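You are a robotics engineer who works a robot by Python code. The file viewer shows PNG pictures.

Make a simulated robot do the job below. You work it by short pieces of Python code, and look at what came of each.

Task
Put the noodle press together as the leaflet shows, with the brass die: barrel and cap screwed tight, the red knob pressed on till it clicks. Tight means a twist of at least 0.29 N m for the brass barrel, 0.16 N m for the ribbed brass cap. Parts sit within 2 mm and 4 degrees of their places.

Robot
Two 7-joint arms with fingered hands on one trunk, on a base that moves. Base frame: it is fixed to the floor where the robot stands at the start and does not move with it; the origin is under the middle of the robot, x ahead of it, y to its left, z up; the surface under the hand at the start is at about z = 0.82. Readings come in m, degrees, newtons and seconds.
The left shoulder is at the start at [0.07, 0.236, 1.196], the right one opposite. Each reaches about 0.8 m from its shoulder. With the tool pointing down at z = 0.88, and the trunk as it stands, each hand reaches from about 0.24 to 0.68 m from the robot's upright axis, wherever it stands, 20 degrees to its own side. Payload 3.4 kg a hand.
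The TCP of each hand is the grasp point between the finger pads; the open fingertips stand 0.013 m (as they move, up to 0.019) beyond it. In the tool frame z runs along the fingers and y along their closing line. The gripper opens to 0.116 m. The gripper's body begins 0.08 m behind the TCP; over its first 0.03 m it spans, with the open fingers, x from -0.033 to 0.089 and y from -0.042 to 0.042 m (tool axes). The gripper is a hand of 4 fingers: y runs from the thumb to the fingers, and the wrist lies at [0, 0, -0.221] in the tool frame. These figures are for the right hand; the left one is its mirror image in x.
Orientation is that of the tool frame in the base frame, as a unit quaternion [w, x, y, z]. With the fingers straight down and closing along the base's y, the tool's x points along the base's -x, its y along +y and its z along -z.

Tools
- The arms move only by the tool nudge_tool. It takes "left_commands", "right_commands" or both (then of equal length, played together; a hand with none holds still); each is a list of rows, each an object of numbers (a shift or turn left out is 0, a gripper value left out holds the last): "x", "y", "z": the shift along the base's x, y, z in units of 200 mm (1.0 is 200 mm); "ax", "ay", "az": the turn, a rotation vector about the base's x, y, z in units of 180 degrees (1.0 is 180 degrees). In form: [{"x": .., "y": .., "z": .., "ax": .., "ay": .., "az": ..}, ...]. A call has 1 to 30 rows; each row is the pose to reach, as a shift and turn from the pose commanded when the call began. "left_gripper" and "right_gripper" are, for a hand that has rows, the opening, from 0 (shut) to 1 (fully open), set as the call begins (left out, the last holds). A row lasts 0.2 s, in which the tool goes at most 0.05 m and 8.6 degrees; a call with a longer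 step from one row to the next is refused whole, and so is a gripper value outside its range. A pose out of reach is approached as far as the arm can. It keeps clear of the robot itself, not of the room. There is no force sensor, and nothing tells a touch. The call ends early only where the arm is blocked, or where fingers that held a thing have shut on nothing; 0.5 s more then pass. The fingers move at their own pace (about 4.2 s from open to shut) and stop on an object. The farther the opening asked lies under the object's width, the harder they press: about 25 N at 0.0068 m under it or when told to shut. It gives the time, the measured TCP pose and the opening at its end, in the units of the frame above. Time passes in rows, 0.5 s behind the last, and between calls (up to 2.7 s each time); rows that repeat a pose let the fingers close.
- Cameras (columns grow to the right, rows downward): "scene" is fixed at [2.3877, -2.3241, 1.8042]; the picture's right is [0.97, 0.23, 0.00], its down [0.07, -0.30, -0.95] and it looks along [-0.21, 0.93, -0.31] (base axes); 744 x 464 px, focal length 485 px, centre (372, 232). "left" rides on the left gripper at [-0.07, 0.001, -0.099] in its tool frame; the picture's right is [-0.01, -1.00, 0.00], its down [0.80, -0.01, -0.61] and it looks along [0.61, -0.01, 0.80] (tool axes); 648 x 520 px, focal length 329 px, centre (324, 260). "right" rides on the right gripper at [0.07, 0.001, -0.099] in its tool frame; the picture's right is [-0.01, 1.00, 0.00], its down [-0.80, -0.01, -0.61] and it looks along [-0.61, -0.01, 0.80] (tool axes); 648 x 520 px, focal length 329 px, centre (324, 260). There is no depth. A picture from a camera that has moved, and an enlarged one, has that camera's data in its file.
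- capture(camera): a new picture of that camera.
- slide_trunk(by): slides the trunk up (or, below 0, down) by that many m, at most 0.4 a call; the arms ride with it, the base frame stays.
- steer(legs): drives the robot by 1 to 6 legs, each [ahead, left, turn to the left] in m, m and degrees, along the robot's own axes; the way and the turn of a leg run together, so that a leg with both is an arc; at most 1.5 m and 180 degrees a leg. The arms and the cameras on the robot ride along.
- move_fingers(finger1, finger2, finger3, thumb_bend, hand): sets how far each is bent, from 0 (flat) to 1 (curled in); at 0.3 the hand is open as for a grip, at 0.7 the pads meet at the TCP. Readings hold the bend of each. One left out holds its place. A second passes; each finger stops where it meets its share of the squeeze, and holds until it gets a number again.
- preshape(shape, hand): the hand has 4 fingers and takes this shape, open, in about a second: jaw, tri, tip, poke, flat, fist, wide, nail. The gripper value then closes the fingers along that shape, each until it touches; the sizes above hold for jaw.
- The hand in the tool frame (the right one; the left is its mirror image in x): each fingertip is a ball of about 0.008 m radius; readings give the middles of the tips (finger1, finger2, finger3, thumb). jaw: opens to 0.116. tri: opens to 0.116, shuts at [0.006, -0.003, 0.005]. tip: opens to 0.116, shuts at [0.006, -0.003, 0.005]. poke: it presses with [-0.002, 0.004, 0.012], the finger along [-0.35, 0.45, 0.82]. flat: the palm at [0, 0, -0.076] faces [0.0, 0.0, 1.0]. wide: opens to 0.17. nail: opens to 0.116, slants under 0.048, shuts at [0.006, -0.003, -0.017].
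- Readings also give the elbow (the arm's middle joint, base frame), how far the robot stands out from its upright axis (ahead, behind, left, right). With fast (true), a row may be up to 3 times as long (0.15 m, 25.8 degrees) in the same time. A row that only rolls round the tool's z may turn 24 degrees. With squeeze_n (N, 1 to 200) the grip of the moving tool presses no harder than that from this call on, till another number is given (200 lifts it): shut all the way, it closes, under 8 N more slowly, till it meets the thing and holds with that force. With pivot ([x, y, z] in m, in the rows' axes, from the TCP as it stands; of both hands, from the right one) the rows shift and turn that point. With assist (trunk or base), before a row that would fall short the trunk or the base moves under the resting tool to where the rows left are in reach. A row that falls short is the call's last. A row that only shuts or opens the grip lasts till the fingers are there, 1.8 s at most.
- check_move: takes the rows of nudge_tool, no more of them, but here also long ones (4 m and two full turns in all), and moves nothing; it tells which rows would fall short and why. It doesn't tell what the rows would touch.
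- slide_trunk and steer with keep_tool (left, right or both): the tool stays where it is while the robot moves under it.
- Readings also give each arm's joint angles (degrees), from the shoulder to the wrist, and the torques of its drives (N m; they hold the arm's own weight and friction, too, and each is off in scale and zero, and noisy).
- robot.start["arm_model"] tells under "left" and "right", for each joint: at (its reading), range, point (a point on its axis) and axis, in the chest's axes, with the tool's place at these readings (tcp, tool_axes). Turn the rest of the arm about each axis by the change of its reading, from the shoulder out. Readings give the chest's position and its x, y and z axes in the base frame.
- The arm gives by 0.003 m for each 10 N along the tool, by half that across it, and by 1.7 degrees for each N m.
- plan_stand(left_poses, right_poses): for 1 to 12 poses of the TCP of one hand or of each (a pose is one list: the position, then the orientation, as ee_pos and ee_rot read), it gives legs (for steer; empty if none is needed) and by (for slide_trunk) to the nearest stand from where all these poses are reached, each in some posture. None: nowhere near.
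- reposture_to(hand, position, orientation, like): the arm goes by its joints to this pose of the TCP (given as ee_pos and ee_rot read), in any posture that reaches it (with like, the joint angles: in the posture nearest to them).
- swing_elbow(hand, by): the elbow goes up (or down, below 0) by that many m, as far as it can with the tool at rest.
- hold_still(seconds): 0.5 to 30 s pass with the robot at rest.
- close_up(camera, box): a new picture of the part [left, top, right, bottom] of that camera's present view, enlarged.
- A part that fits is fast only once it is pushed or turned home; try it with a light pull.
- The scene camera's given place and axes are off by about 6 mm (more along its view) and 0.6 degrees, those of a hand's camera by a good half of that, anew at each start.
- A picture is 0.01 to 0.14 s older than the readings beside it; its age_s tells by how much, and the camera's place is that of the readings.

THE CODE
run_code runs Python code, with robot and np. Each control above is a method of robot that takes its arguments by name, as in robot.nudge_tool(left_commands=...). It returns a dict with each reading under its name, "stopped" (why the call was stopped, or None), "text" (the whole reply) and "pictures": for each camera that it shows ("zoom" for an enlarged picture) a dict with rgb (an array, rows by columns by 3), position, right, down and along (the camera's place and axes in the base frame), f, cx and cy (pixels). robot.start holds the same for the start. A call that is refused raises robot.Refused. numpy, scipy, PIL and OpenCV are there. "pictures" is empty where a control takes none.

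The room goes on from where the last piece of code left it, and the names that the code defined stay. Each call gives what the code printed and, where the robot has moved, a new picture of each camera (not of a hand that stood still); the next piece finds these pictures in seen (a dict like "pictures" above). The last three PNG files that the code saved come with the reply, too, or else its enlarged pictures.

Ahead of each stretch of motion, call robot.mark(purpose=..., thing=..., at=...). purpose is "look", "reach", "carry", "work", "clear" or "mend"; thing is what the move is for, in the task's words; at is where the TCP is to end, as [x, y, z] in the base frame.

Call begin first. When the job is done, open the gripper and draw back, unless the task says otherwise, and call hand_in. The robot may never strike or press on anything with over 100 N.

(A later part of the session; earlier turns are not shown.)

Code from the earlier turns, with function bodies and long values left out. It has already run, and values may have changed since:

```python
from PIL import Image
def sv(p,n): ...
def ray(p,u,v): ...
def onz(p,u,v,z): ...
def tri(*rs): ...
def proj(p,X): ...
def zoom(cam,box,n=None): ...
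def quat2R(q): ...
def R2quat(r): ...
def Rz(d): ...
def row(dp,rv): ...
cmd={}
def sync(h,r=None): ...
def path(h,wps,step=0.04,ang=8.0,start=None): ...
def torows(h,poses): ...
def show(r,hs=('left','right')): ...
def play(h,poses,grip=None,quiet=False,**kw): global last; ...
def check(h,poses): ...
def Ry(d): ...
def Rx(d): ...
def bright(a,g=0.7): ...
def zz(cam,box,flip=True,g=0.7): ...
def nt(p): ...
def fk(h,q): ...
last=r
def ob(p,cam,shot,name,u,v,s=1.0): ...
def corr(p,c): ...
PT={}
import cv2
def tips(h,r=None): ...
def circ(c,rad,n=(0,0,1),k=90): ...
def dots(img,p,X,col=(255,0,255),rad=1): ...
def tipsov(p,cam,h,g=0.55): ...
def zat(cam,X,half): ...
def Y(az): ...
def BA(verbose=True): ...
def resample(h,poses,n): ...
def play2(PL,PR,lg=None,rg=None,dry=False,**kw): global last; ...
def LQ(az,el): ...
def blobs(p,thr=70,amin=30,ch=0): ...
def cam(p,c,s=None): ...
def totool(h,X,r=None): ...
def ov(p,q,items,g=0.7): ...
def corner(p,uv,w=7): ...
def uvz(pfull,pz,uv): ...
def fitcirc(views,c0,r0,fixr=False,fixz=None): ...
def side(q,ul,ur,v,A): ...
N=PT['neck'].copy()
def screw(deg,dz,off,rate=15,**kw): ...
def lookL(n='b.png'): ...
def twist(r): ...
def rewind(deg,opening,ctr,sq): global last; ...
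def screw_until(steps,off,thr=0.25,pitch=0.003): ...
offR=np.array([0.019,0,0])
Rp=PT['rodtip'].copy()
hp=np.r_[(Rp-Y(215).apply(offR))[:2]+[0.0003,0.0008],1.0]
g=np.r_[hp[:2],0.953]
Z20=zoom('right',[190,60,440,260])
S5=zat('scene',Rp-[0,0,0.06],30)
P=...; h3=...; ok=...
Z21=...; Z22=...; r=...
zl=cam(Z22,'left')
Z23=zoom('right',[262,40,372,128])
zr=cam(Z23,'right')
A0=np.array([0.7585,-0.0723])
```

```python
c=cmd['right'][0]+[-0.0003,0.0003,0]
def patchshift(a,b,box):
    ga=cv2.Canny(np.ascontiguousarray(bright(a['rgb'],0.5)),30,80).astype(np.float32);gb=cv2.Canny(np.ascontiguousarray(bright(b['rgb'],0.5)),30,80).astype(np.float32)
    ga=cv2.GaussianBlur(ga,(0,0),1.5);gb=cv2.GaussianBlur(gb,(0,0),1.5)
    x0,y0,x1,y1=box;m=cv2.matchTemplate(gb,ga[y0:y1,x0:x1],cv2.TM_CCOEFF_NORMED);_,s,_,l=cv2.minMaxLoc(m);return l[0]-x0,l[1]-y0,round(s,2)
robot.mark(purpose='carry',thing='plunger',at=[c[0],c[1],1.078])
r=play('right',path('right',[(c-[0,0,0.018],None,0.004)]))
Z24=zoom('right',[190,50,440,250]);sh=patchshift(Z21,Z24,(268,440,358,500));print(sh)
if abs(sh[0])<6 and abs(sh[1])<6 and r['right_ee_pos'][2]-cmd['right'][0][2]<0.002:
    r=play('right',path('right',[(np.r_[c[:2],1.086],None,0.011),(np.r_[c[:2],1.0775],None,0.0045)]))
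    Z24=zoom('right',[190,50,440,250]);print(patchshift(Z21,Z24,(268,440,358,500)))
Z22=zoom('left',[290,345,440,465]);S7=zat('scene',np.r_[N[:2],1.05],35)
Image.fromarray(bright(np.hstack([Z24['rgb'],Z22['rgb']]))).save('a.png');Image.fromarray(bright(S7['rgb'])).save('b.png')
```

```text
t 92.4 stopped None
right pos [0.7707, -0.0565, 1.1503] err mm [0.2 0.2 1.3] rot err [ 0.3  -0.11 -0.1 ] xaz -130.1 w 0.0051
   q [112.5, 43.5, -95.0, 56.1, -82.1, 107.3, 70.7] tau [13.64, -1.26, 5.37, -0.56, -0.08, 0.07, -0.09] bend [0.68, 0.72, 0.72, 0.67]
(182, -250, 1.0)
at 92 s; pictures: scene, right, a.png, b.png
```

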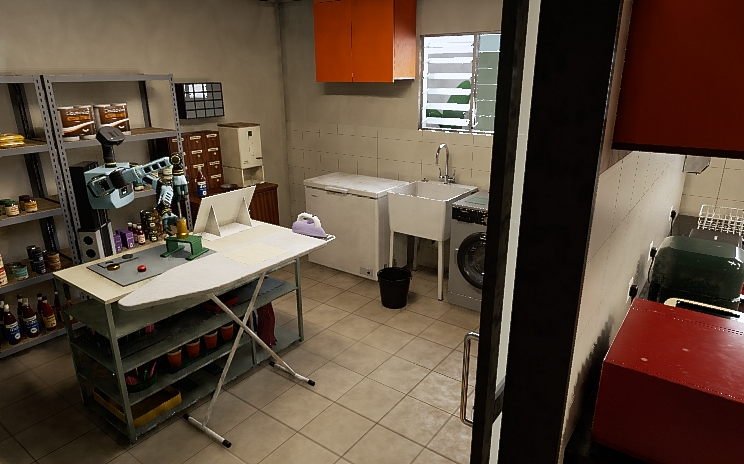

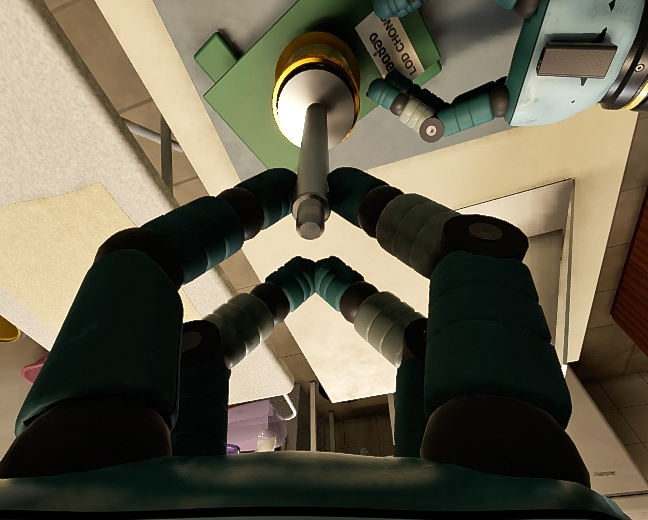

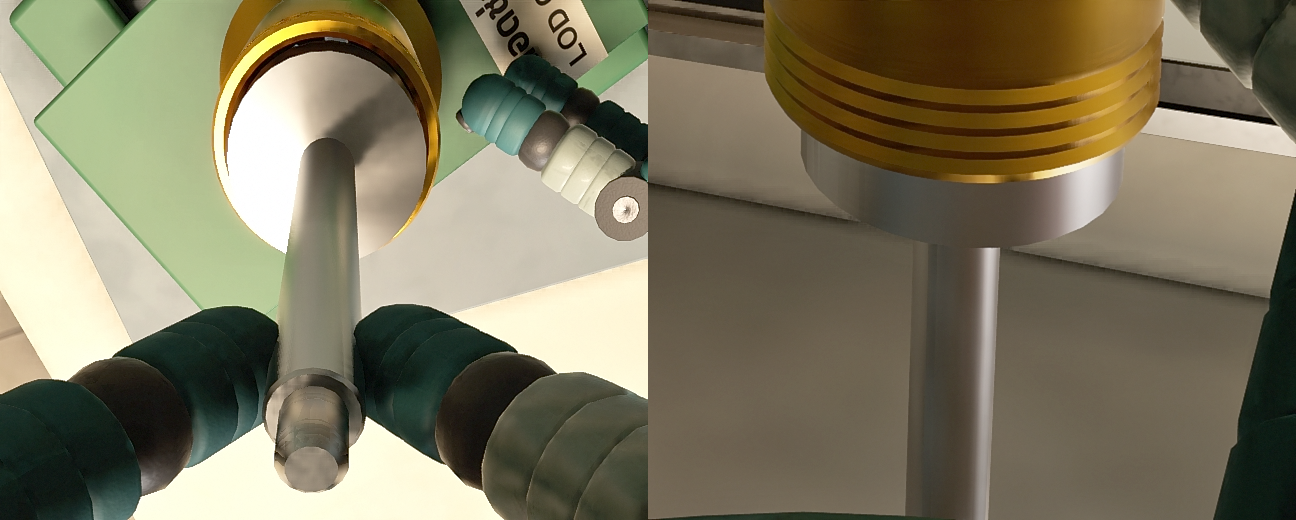

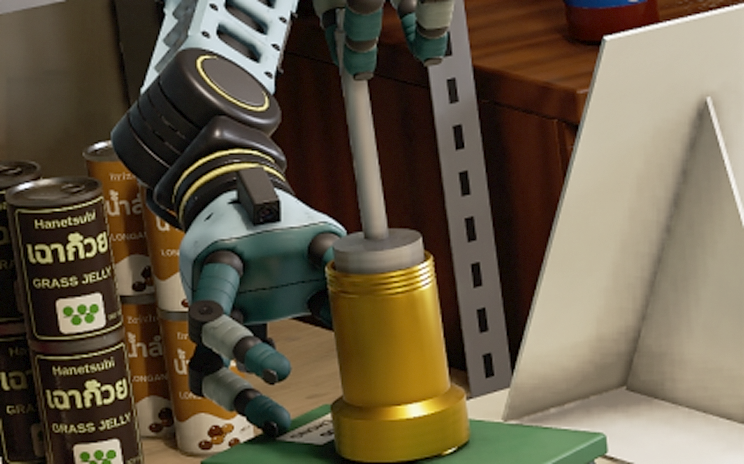

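```python
r=play('right',path('right',[(np.r_[c[:2],1.086],None,0.011),(np.r_[c[:2],1.0775],None,0.0045)]))
Z24=zoom('right',[190,50,440,250])
Z22=zoom('left',[290,345,440,465]);S7=zat('scene',np.r_[N[:2],1.05],35)
Image.fromarray(bright(np.hstack([Z24['rgb'],Z22['rgb']]))).save('a.png');Image.fromarray(bright(S7['rgb'])).save('b.png')
```

```text
t 94.5 stopped None
right pos [0.77, -0.0573, 1.0774] err mm [-0.5 -0.6 -0.1] rot err [ 0.3  -0.11 -0.1 ] xaz -130.1 w 0.0051
   q [105.6, 48.7, -95.8, 64.9, -83.2, 99.3, 73.8] tau [13.24, -1.42, 6.09, -0.35, -0.12, 0.04, -0.07] bend [0.68, 0.72, 0.72, 0.67]
at 95 s; pictures: scene, right, a.png, b.png
```

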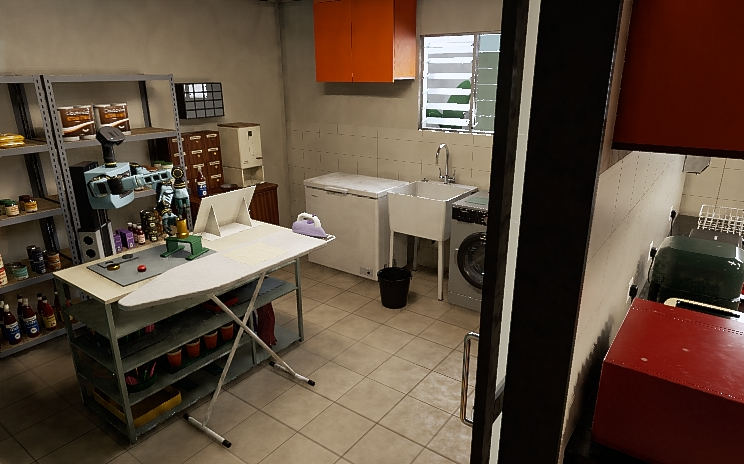

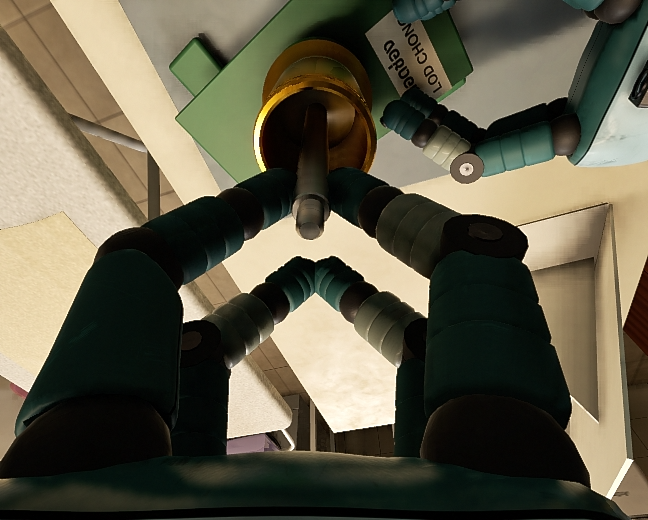

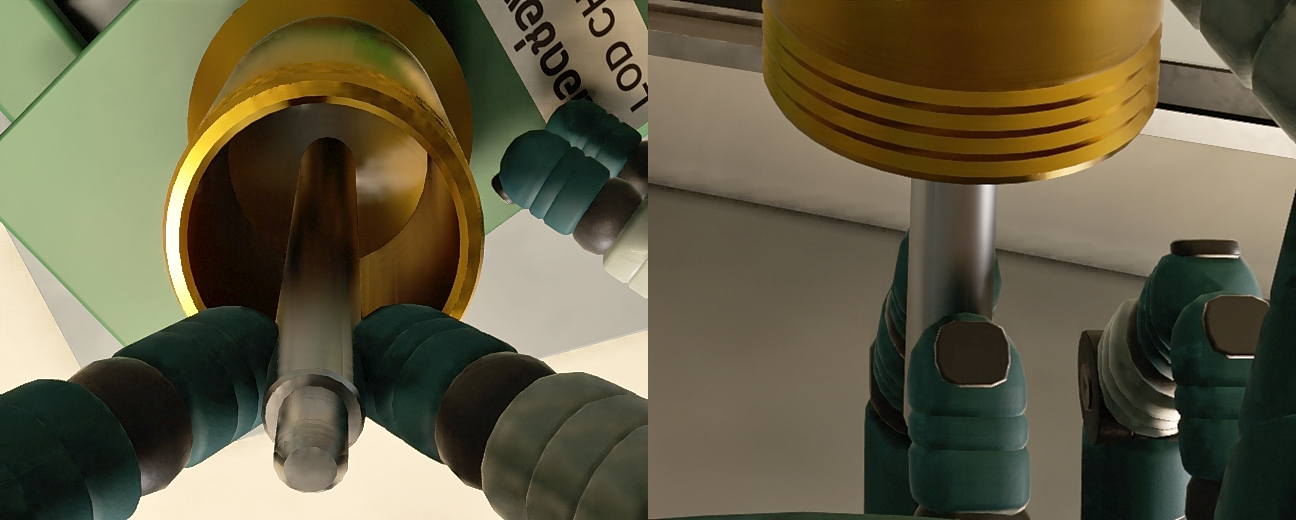

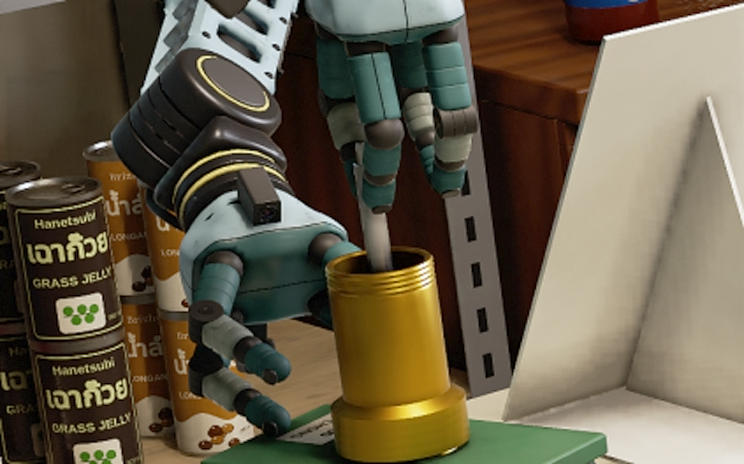

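```python
c,Q=cmd['right'];c=c-[0,0,0.001]
robot.mark(purpose='clear',thing='plunger',at=(c+[0,0,0.05]).tolist())
r=play('right',[(c,Q)]*4+path('right',[(c+[0,0,0.052],None,0.018)],start=(c,Q)),grip=0.6)
Z25=zoom('right',[215,50,435,226]);Z26=zoom('left',[300,380,420,476]);S8=zat('scene',np.r_[N[:2],1.065],25)
Cp=PT['cap'].copy();hc=np.r_[Cp[:2]+[0.0003,0.001],0.895]
robot.mark(purpose='reach',thing='ribbed brass cap',at=[hc[0],hc[1],0.846])
P=path('right',[((0.72,-0.17,1.13),Y(258)),((0.54,-0.33,0.98),Y(326)),(hc+[0,0,0.03],Y(337),0.03),(hc,None,0.02)])
if check('right',P): r=play('right',P)
Z27=zoom('right',[200,100,440,292])
Image.fromarray(np.hstack([bright(Z25['rgb']),bright(Z26['rgb'])])).save('a.png')
Image.fromarray(ov(S8,cam(S8,'scene'),[(np.r_[A0,1.0366],0.0222),(np.r_[A0,1.0986],0.003)])).save('b.png')
q=cam(Z27,'right');im=ov(Z27,q,[(Cp,0.0068)]+[(np.r_[t[:2],0.841],0.008,(0,255,0)) for t in tips('right')]);Image.fromarray(im).save('c.png')
```

```text
t 97.6 stopped None
right pos [0.7692, -0.0572, 1.1309] err mm [-1.3 -0.5  2.4] rot err [ 0.3  -0.11 -0.1 ] xaz -130.1 w 0.0698
   q [111.3, 45.1, -96.3, 58.8, -81.6, 104.9, 71.6] tau [12.52, -1.85, 4.63, -0.78, -0.15, 0.1, -0.11] bend [0.46, 0.46, 0.46, 0.46]
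18 every row is in reach
t 101.7 stopped None
right pos [0.5125, -0.3465, 0.8944] err mm [-1.9 -2.1 -0.6] rot err [-0.2   0.16  0.04] xaz -23.0 w 0.0701
   q [106.1, 125.2, -111.9, 111.3, -102.0, 85.6, -61.1] tau [-0.44, -1.56, 5.71, 1.15, -0.17, -0.1, -0.12] bend [0.46, 0.46, 0.46, 0.46]
at 102 s; pictures: scene, right, a.png, b.png, c.png
```

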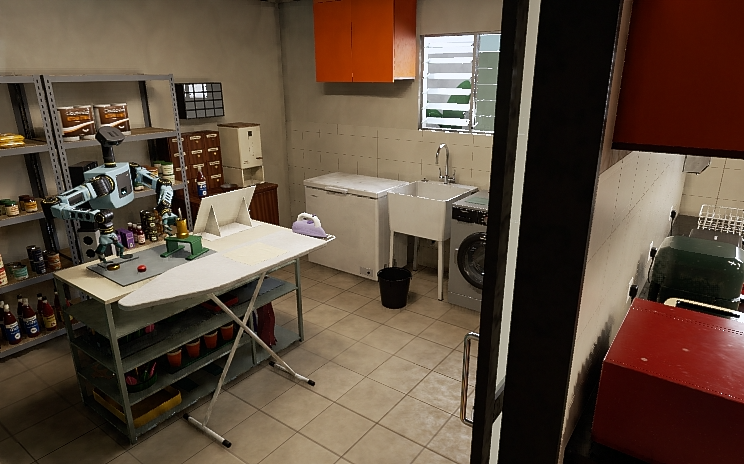

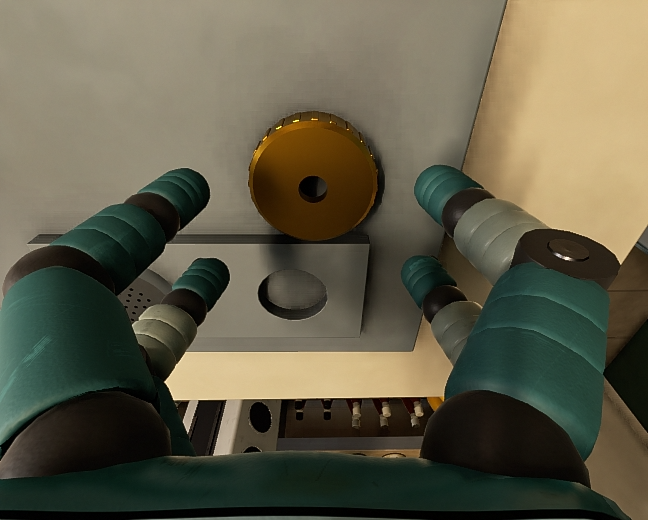

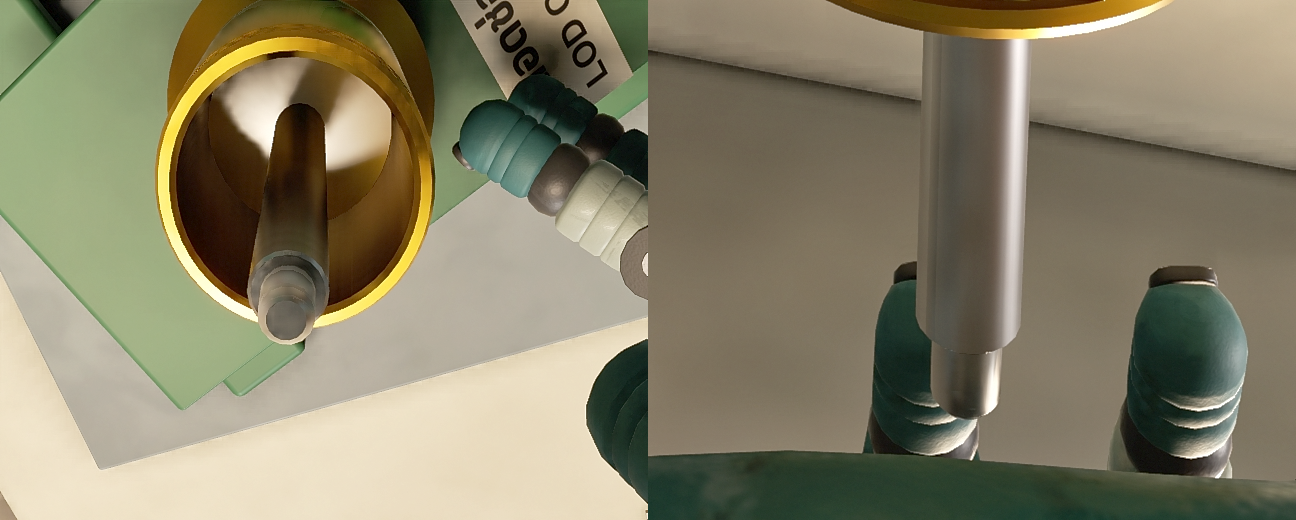

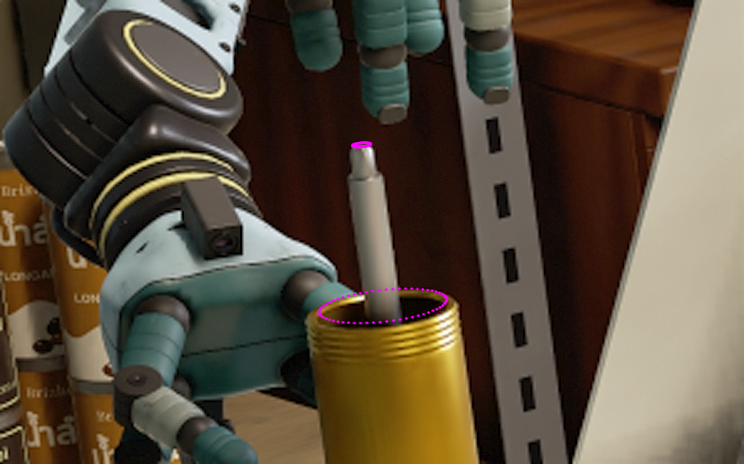

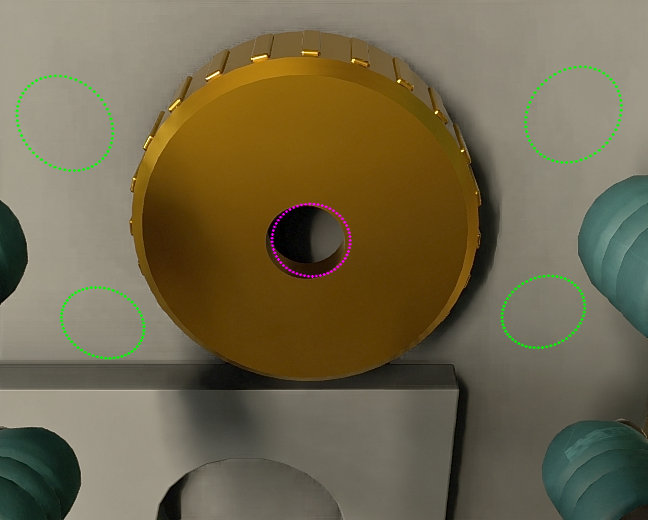

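```python
g=np.r_[hc[:2]+[0.0016,0.0015],0.8468]
r=play('right',path('right',[(g+[0,0,0.014],None,0.018),(g,None,0.008)]),quiet=True)
r=play('right',[cmd['right']],grip=0,squeeze_n=12);print(r['right_fingertips'])
Z28=zoom('right',[200,130,440,322]);rC=r
if 0.035<r['right_grip_width']<0.055:
    h4=np.array([0.7590,-0.0716,1.107])
    robot.mark(purpose='carry',thing='ribbed brass cap',at=[h4[0],h4[1],1.046])
    P=path('right',[(g+[0,0,0.015],None,0.015),(g+[0.005,0.003,0.07],Y(345),0.03),((0.66,-0.25,1.07),Y(412)),((0.745,-0.13,1.133),Y(452)),(h4+[0,-0.005,0.025],Y(460),0.03),(h4,None,0.012)])
    if check('right',P): r=play('right',P)
Z29=zoom('right',[200,130,440,322]);Z26=zoom('left',[300,380,420,476]);S8=zat('scene',np.r_[N[:2],1.075],25)
Image.fromarray(bright(np.hstack([Z28['rgb'],Z29['rgb']]))).save('a.png');Image.fromarray(bright(Z26['rgb'],0.55)).save('b.png')
Image.fromarray(ov(S8,cam(S8,'scene'),[(np.r_[A0,1.0366],0.0222),(np.r_[A0,1.110],0.0068)])).save('c.png')
```

```text
t 105.0 stopped None
right pos [0.5143, -0.3443, 0.8456] err mm [-1.7 -1.4 -1.2] rot err [-0.2   0.16 -0.07] xaz -23.1 w 0.0453
   q [106.6, 123.2, -120.9, 108.3, -104.5, 77.3, -60.2] tau [0.59, -2.66, 6.1, 1.28, -0.07, -0.06, -0.04] bend [0.54, 0.54, 0.55, 0.54]
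[[0.0192, 0.0307, 0.0034], [-0.0194, 0.0307, 0.0042], [-0.0194, -0.0289, 0.0051], [0.0191, -0.0298, 0.0041]]
22 every row is in reach
t 109.9 stopped None
right pos [0.7589, -0.0725, 1.1065] err mm [-0.1 -0.9 -0.5] rot err [-0.22 -0.26 -0.27] xaz 99.7 w 0.0452
   q [109.5, 51.0, -95.7, 67.2, -82.8, 103.3, -155.9] tau [12.21, -1.0, 5.9, -0.41, -0.01, -0.04, -0.11] bend [0.54, 0.54, 0.55, 0.54]
at 110 s; pictures: scene, right, a.png, b.png, c.png
```

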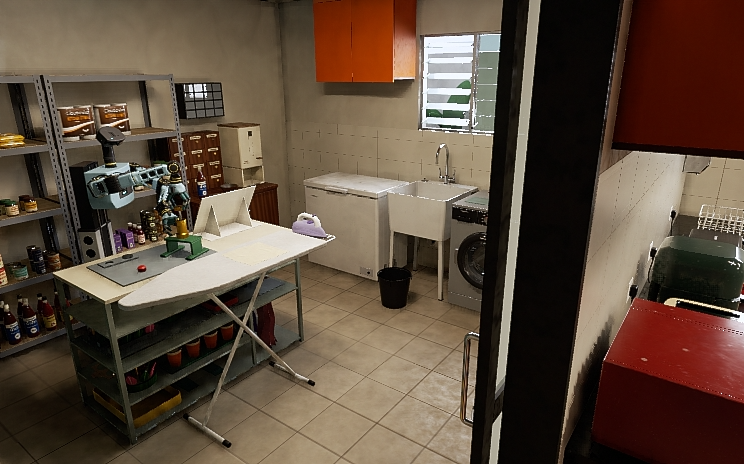

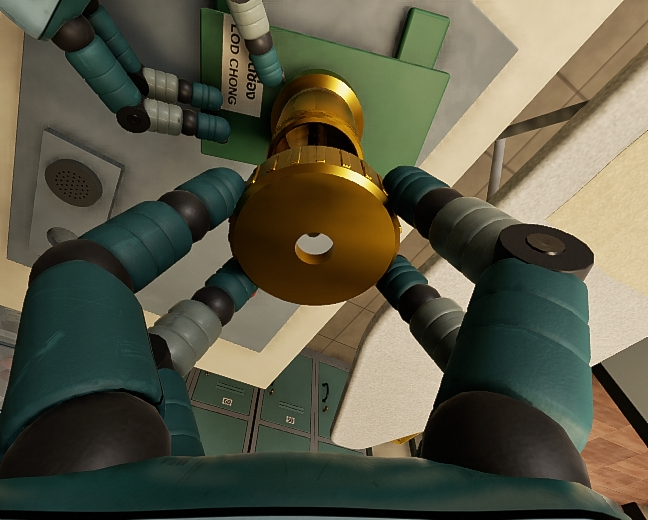

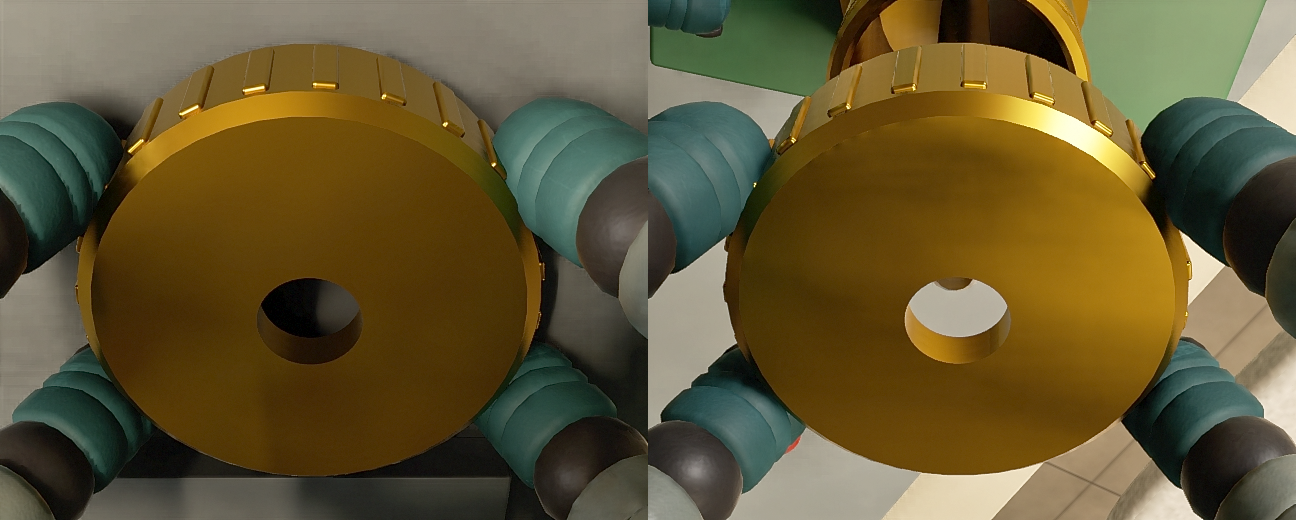

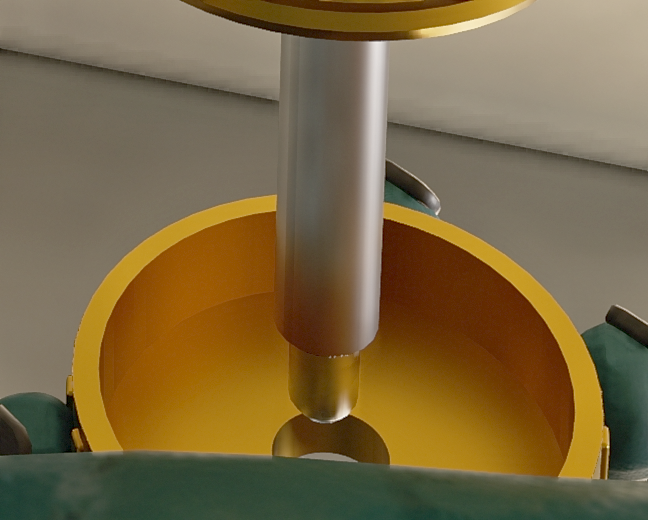

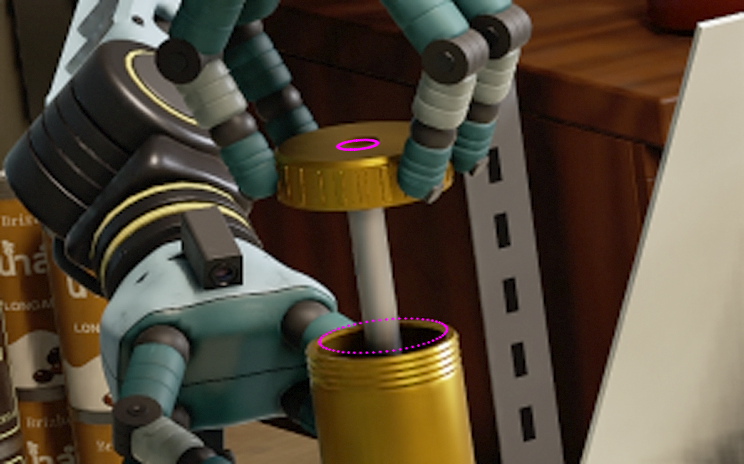

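```python
c=cmd['right'][0]+[-0.0005,-0.0009,0]
robot.mark(purpose='carry',thing='ribbed brass cap',at=[c[0],c[1],1.047])
r=play('right',path('right',[(c-[0,0,0.003],None,0.004),(c-[0,0,0.026],None,0.0046)]))
if r['right_ee_pos'][2]-cmd['right'][0][2]<0.0025 and r['right_joint torques'][0]>10.5:
    r=play('right',path('right',[(np.r_[c[:2],1.057],None,0.009),(np.r_[c[:2],1.0465],None,0.0036)]))
Z29=zoom('right',[200,130,440,322]);V0=zoom('left',[285,330,445,458]);S8=zat('scene',np.r_[N[:2],1.045],25)
Image.fromarray(bright(np.hstack([Z29['rgb'],V0['rgb']]))).save('a.png')
Image.fromarray(bright(S8['rgb'])).save('c.png')
```

```text
t 111.8 stopped None
right pos [0.757, -0.0734, 1.0811] err mm [-1.5 -0.9  0.1] rot err [-0.22 -0.26 -0.34] xaz 99.7 w 0.0451
   q [107.0, 52.8, -96.1, 70.0, -83.4, 100.3, -155.0] tau [12.22, -0.96, 6.28, -0.51, -0.07, 0.01, -0.09] bend [0.54, 0.54, 0.55, 0.54]
t 113.6 stopped None
right pos [0.7582, -0.0737, 1.0487] err mm [-0.3 -1.2  2.2] rot err [-0.15 -0.18 -0.27] xaz 99.7 w 0.0449
   q [103.5, 54.0, -96.6, 71.8, -84.2, 96.4, -154.6] tau [11.05, -1.25, 5.64, -0.93, -0.19, -0.16, -0.12] bend [0.54, 0.54, 0.55, 0.54]
at 114 s; pictures: scene, right, a.png, c.png
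```

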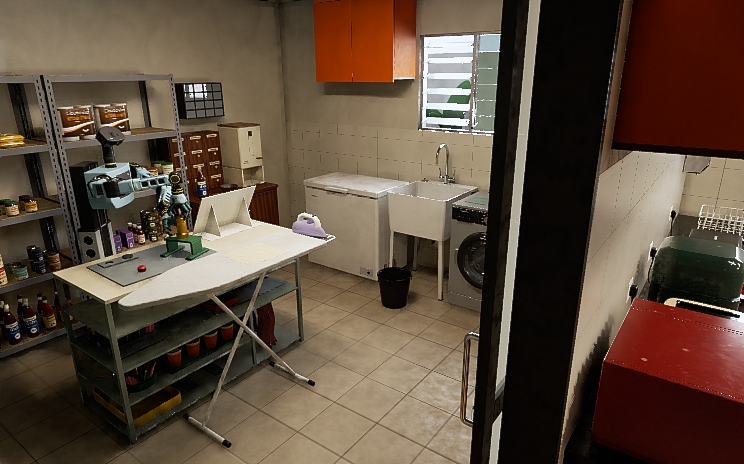

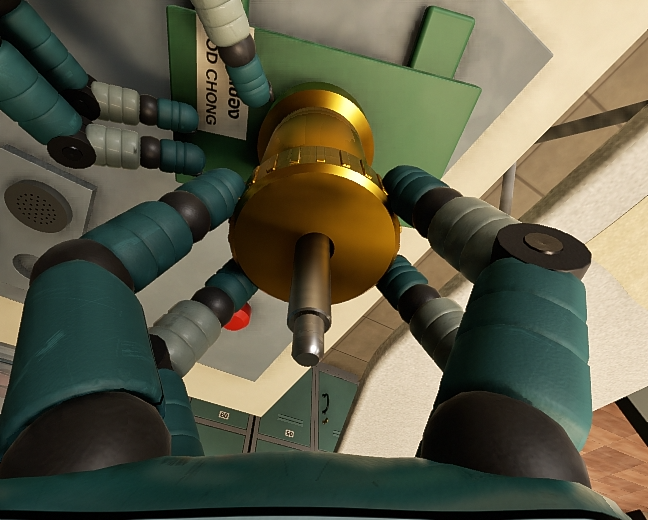

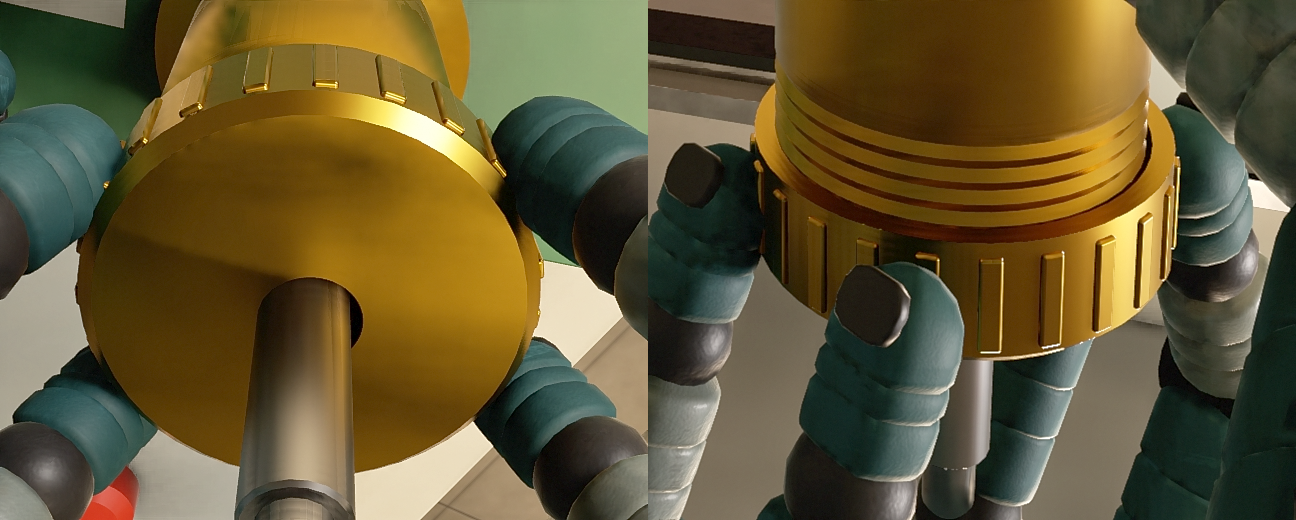

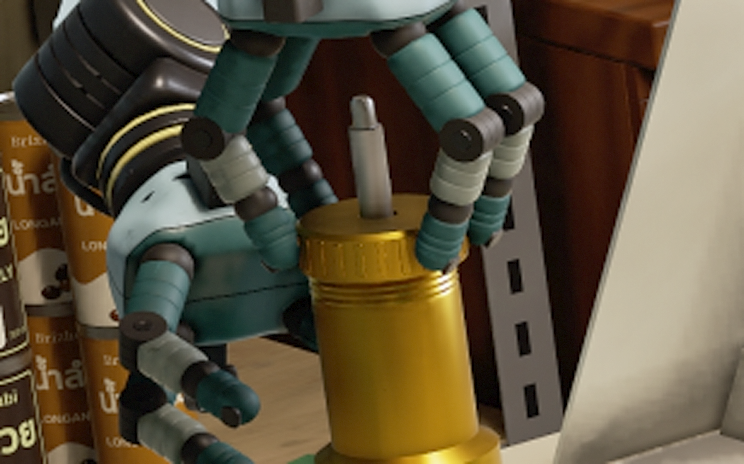

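```python
def screwlong(deg,d,off=np.zeros(3),rate=15,**kw):
    global last
    p,R_=cmd['right'];c=p+R_.apply(off);n=int(np.ceil(abs(deg)/rate));rows=[];d=np.array(d)
    for i in range(1,n+1):
        Q=Rz(-deg*i/n)*R_;q=c-Q.apply(off)+np.r_[d[:2]*min(1,i/2),d[2]*i/n];rows.append(row(q-p,[0,0,-np.radians(deg*i/n)]))
    r=robot.nudge_tool(right_commands=rows,**kw);last=r
    if r['stopped']: print(r['text']);sync('right');raise RuntimeError('stopped')
    cmd['right']=(q,Q);show(r,('right',));return r
robot.mark(purpose='work',thing='ribbed brass cap',at=[0.7584,-0.0722,1.044])
r=screwlong(318,[-0.0003,-0.0001,-0.0025],np.array([0.0005,0.0004,0]))
V1=zoom('left',[285,330,445,458]);Z30=zoom('right',[200,130,440,322])
Image.fromarray(bright(np.hstack([V0['rgb'],V1['rgb']]))).save('a.png');Image.fromarray(bright(Z30['rgb'])).save('b.png')
```

```text
t 118.7 stopped None
right pos [0.7586, -0.0735, 1.0439] err mm [-0.1 -0.8 -0.1] rot err [0.25 0.03 0.3 ] xaz 142.3 w 0.0451
   q [108.2, 53.8, -105.1, 72.2, -79.7, 92.8, 162.4] tau [13.49, -1.34, 7.4, -1.23, -0.15, -0.27, -0.03] bend [0.54, 0.55, 0.55, 0.55]
at 119 s; pictures: scene, right, a.png, b.png
```

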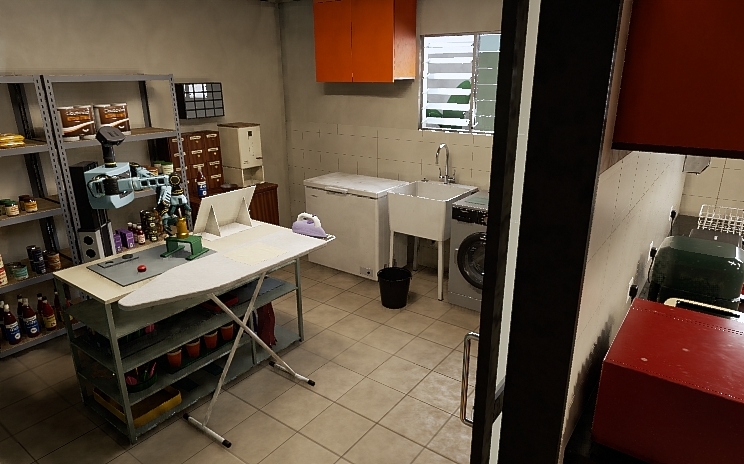

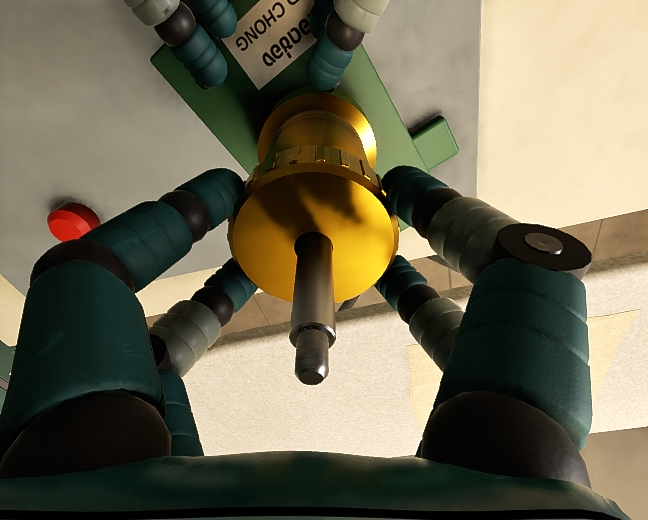

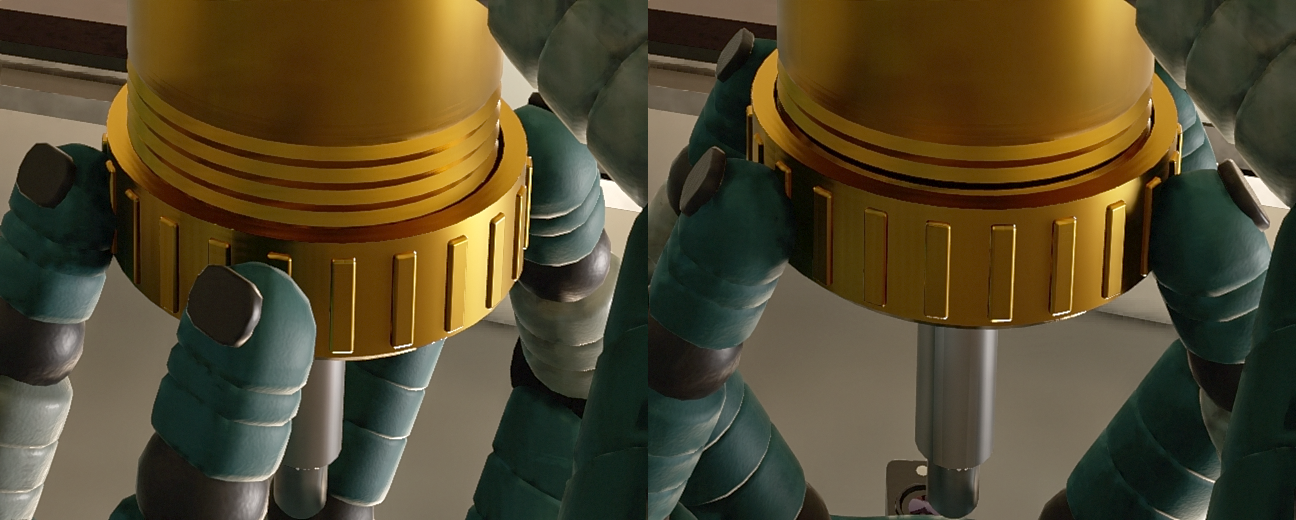

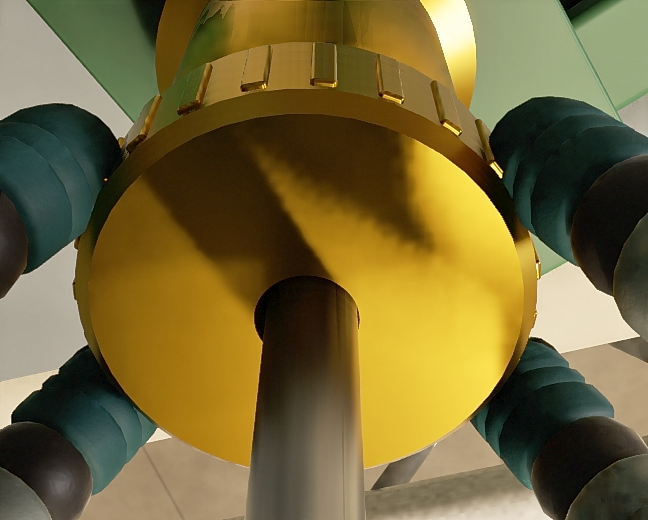

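```python
ctr=np.array([0.7588,-0.0718,1.0438])
robot.mark(purpose='work',thing='ribbed brass cap',at=ctr.tolist())
r=rewind(318,0.58,ctr,11)
V2=zoom('left',[285,330,445,458]);Z31=zoom('right',[200,130,440,322])
r=screw_until((135,100,83),np.zeros(3),thr=0.15)
V3=zoom('left',[285,330,445,458]);Z32=zoom('right',[200,130,440,322])
Image.fromarray(bright(np.hstack([V2['rgb'],V3['rgb']]))).save('a.png');Image.fromarray(bright(np.hstack([Z31['rgb'],Z32['rgb']]))).save('b.png')
```

```text
t 123.9 stopped None
right pos [0.7578, -0.0734, 1.0435] err mm [-1.  -1.6 -0.3] rot err [-0.15 -0.18  0.14] xaz 100.1 w 0.0676
   q [102.6, 54.3, -96.4, 72.4, -84.5, 95.8, -154.7] tau [11.2, -0.96, 5.89, -0.82, -0.02, -0.01, -0.11] bend [0.47, 0.47, 0.47, 0.47]
t 125.4 stopped None
right pos [0.7577, -0.0733, 1.0431] err mm [-1.1 -1.5 -0.7] rot err [-0.24 -0.1   0.14] xaz 100.1 w 0.0449
   q [102.6, 54.3, -96.4, 72.5, -84.5, 95.8, -154.6] tau [11.98, -0.35, 5.95, -0.46, -0.17, -0.12, -0.09] bend [0.55, 0.54, 0.54, 0.55]
[[0.0197, 0.0295, 0.0053], [-0.0191, 0.0315, 0.0047], [-0.0185, -0.0306, 0.0041], [0.0195, -0.0289, 0.0046]]
t 127.8 stopped None
right pos [0.7582, -0.0734, 1.0425] err mm [-0.6 -1.6 -0.2] rot err [ 0.21  0.29 -0.28] xaz -35.3 w 0.0444
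   q [105.9, 53.9, -101.6, 71.9, -81.4, 94.1, -19.9] tau [13.6, -2.69, 6.77, 0.03, 0.49, -0.36, -0.04] bend [0.55, 0.55, 0.54, 0.55]
-0.28 -0.04
t 129.9 stopped None
right pos [0.7575, -0.0737, 1.04] err mm [-1.3 -1.9 -1.8] rot err [ 0.42  0.18 -0.33] xaz -135.3 w 0.0444
   q [107.9, 53.8, -105.0, 72.3, -79.8, 92.7, 80.2] tau [13.74, -3.16, 7.63, -1.13, 0.16, -0.85, -0.05] bend [0.55, 0.55, 0.54, 0.55]
-0.33 -0.05
t 131.6 stopped None
right pos [0.7566, -0.0725, 1.0407] err mm [-2.2 -0.7 -0.5] rot err [ 0.07  0.22 -0.17] xaz 141.8 w 0.0444
   q [107.9, 53.6, -105.3, 72.2, -79.8, 92.6, 163.0] tau [12.86, -1.32, 6.77, -1.0, -0.2, -0.65, -0.02] bend [0.55, 0.55, 0.54, 0.55]
-0.17 -0.02
at 132 s; pictures: scene, right, a.png, b.png
```

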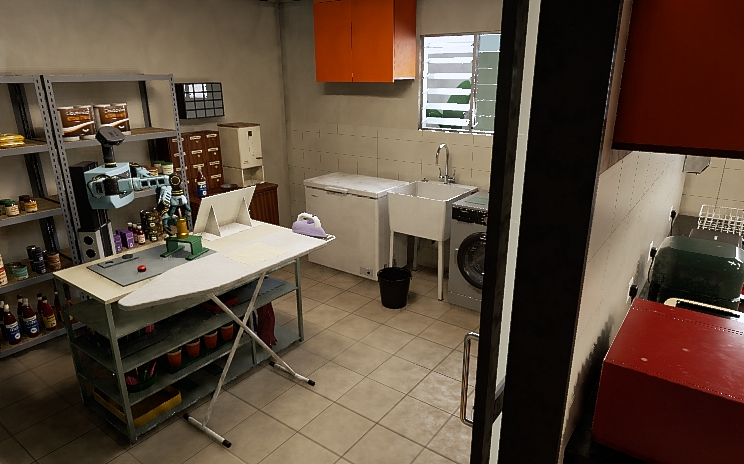

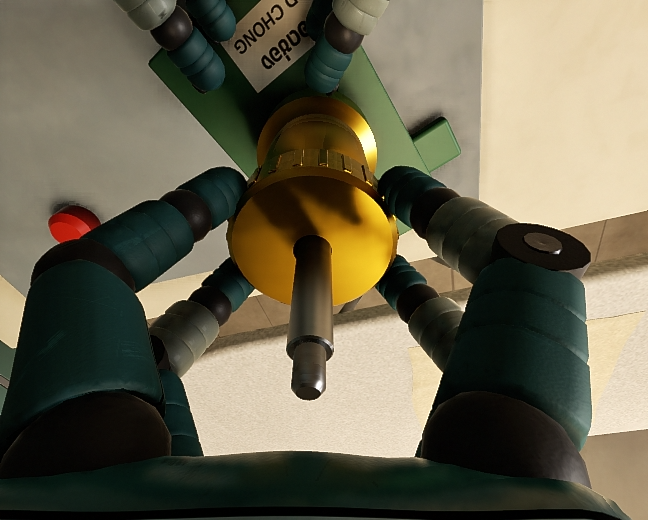

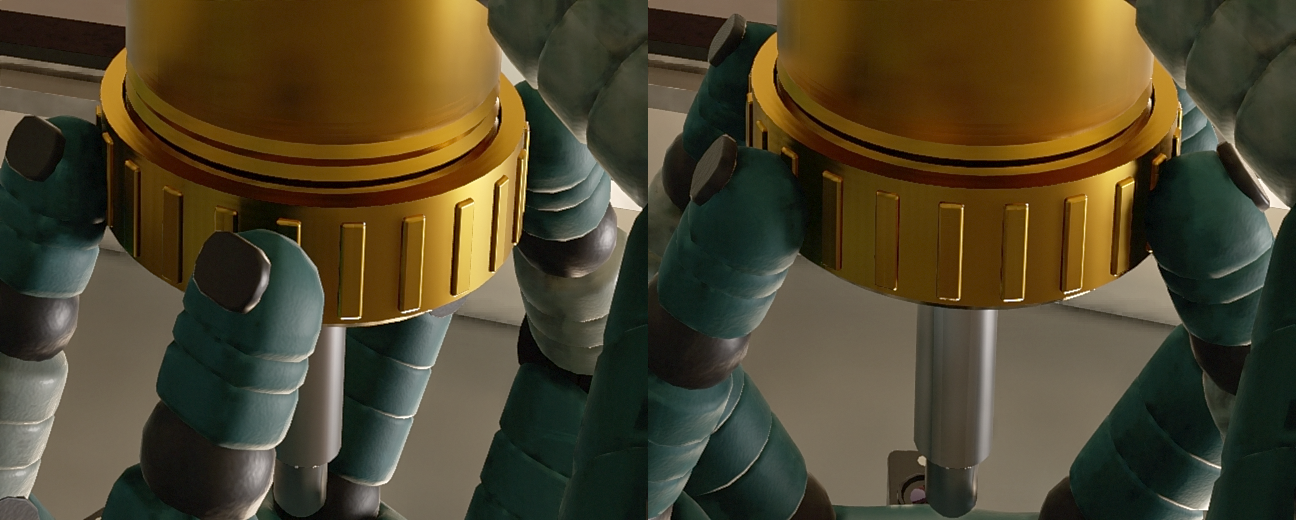

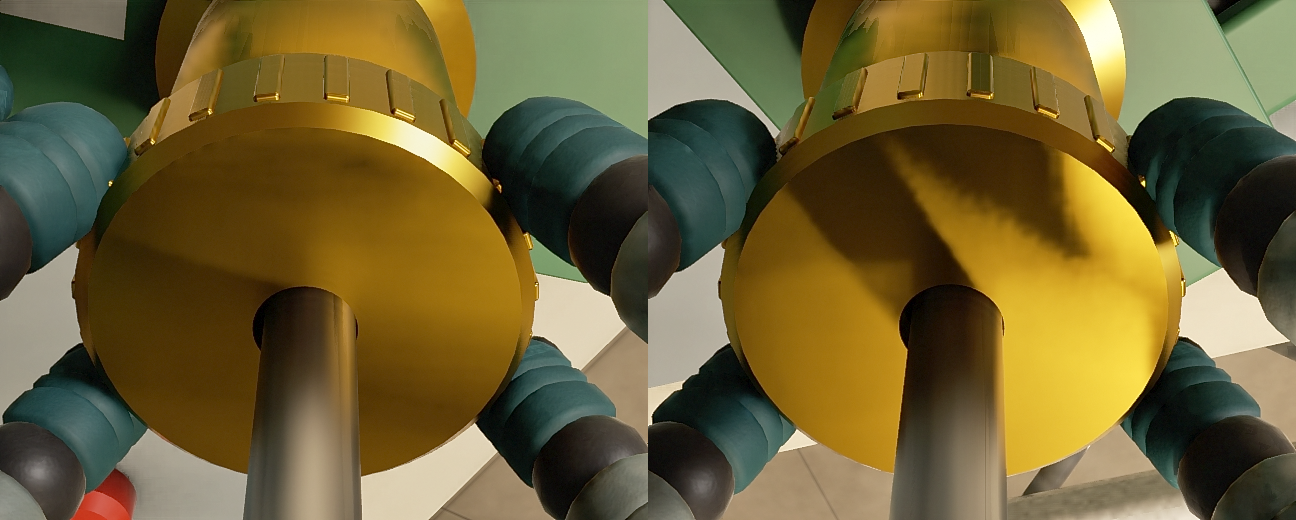

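```python
ctr=np.array([0.7590,-0.0713,1.0412])
robot.mark(purpose='work',thing='ribbed brass cap',at=ctr.tolist())
r=rewind(318,0.58,ctr,10)
V2=zoom('left',[285,330,445,458]);Z31=zoom('right',[200,130,440,322])
r=screw_until((90,80,75,73),np.zeros(3),thr=0.2)
V3=zoom('left',[285,330,445,458]);Z32=zoom('right',[200,130,440,322])
Image.fromarray(bright(np.hstack([V2['rgb'],V3['rgb']]))).save('a.png');Image.fromarray(bright(np.hstack([Z31['rgb'],Z32['rgb']]))).save('b.png')
```

```text
t 136.9 stopped None
right pos [0.7571, -0.072, 1.041] err mm [-1.9 -0.7 -0.2] rot err [0.07 0.09 0.07] xaz 100.1 w 0.0669
   q [102.7, 54.2, -97.0, 72.3, -84.0, 95.3, -154.7] tau [11.9, -1.2, 5.81, -0.84, 0.02, 0.06, -0.09] bend [0.47, 0.47, 0.47, 0.47]
t 138.6 stopped None
right pos [0.7585, -0.0716, 1.0405] err mm [-0.5 -0.3 -0.7] rot err [-0.   -0.   -0.02] xaz 100.0 w 0.0445
   q [102.7, 54.2, -97.0, 72.3, -84.0, 95.3, -154.6] tau [12.19, -0.33, 6.18, -0.69, -0.19, -0.25, -0.04] bend [0.56, 0.54, 0.54, 0.54]
[[0.0194, 0.0282, 0.0048], [-0.0187, 0.0306, 0.0041], [-0.0188, -0.0311, 0.0044], [0.0196, -0.0294, 0.0041]]
t 140.4 stopped None
right pos [0.7588, -0.0727, 1.0397] err mm [-0.2 -1.4 -0.7] rot err [-0.13  0.22 -0.13] xaz 9.9 w 0.0445
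   q [103.9, 53.8, -99.0, 71.8, -83.1, 94.7, -64.7] tau [11.84, -2.3, 6.2, 0.19, 0.71, -0.07, -0.06] bend [0.55, 0.54, 0.54, 0.54]
-0.13 -0.06
t 142.2 stopped None
right pos [0.7577, -0.0742, 1.0395] err mm [-1.3 -2.9 -0.3] rot err [ 0.1   0.35 -0.37] xaz -70.4 w 0.0444
   q [105.1, 54.0, -100.9, 71.9, -81.9, 94.1, 15.1] tau [11.65, -2.9, 6.64, 0.1, 0.75, -0.21, -0.06] bend [0.55, 0.54, 0.54, 0.54]
-0.37 -0.06
t 144.0 stopped None
right pos [0.7555, -0.0741, 1.0392] err mm [-3.5 -2.8  0. ] rot err [-0.14  0.07 -0.09] xaz -145.1 w 0.0435
   q [106.7, 53.7, -103.7, 72.2, -80.7, 93.0, 90.2] tau [12.75, -2.75, 7.01, -1.41, -0.14, -1.35, -0.05] bend [0.56, 0.55, 0.54, 0.55]
-0.09 -0.05
t 145.7 stopped None
right pos [0.757, -0.0712, 1.0382] err mm [-2.   0.1 -0.3] rot err [-0.11  0.04 -0.17] xaz 141.8 w 0.0438
   q [108.2, 53.5, -106.3, 72.5, -79.5, 91.9, 163.2] tau [13.75, -1.0, 6.72, -1.67, -0.7, -0.91, -0.03] bend [0.56, 0.55, 0.54, 0.55]
-0.17 -0.03
at 146 s; pictures: scene, a.png, b.png
```

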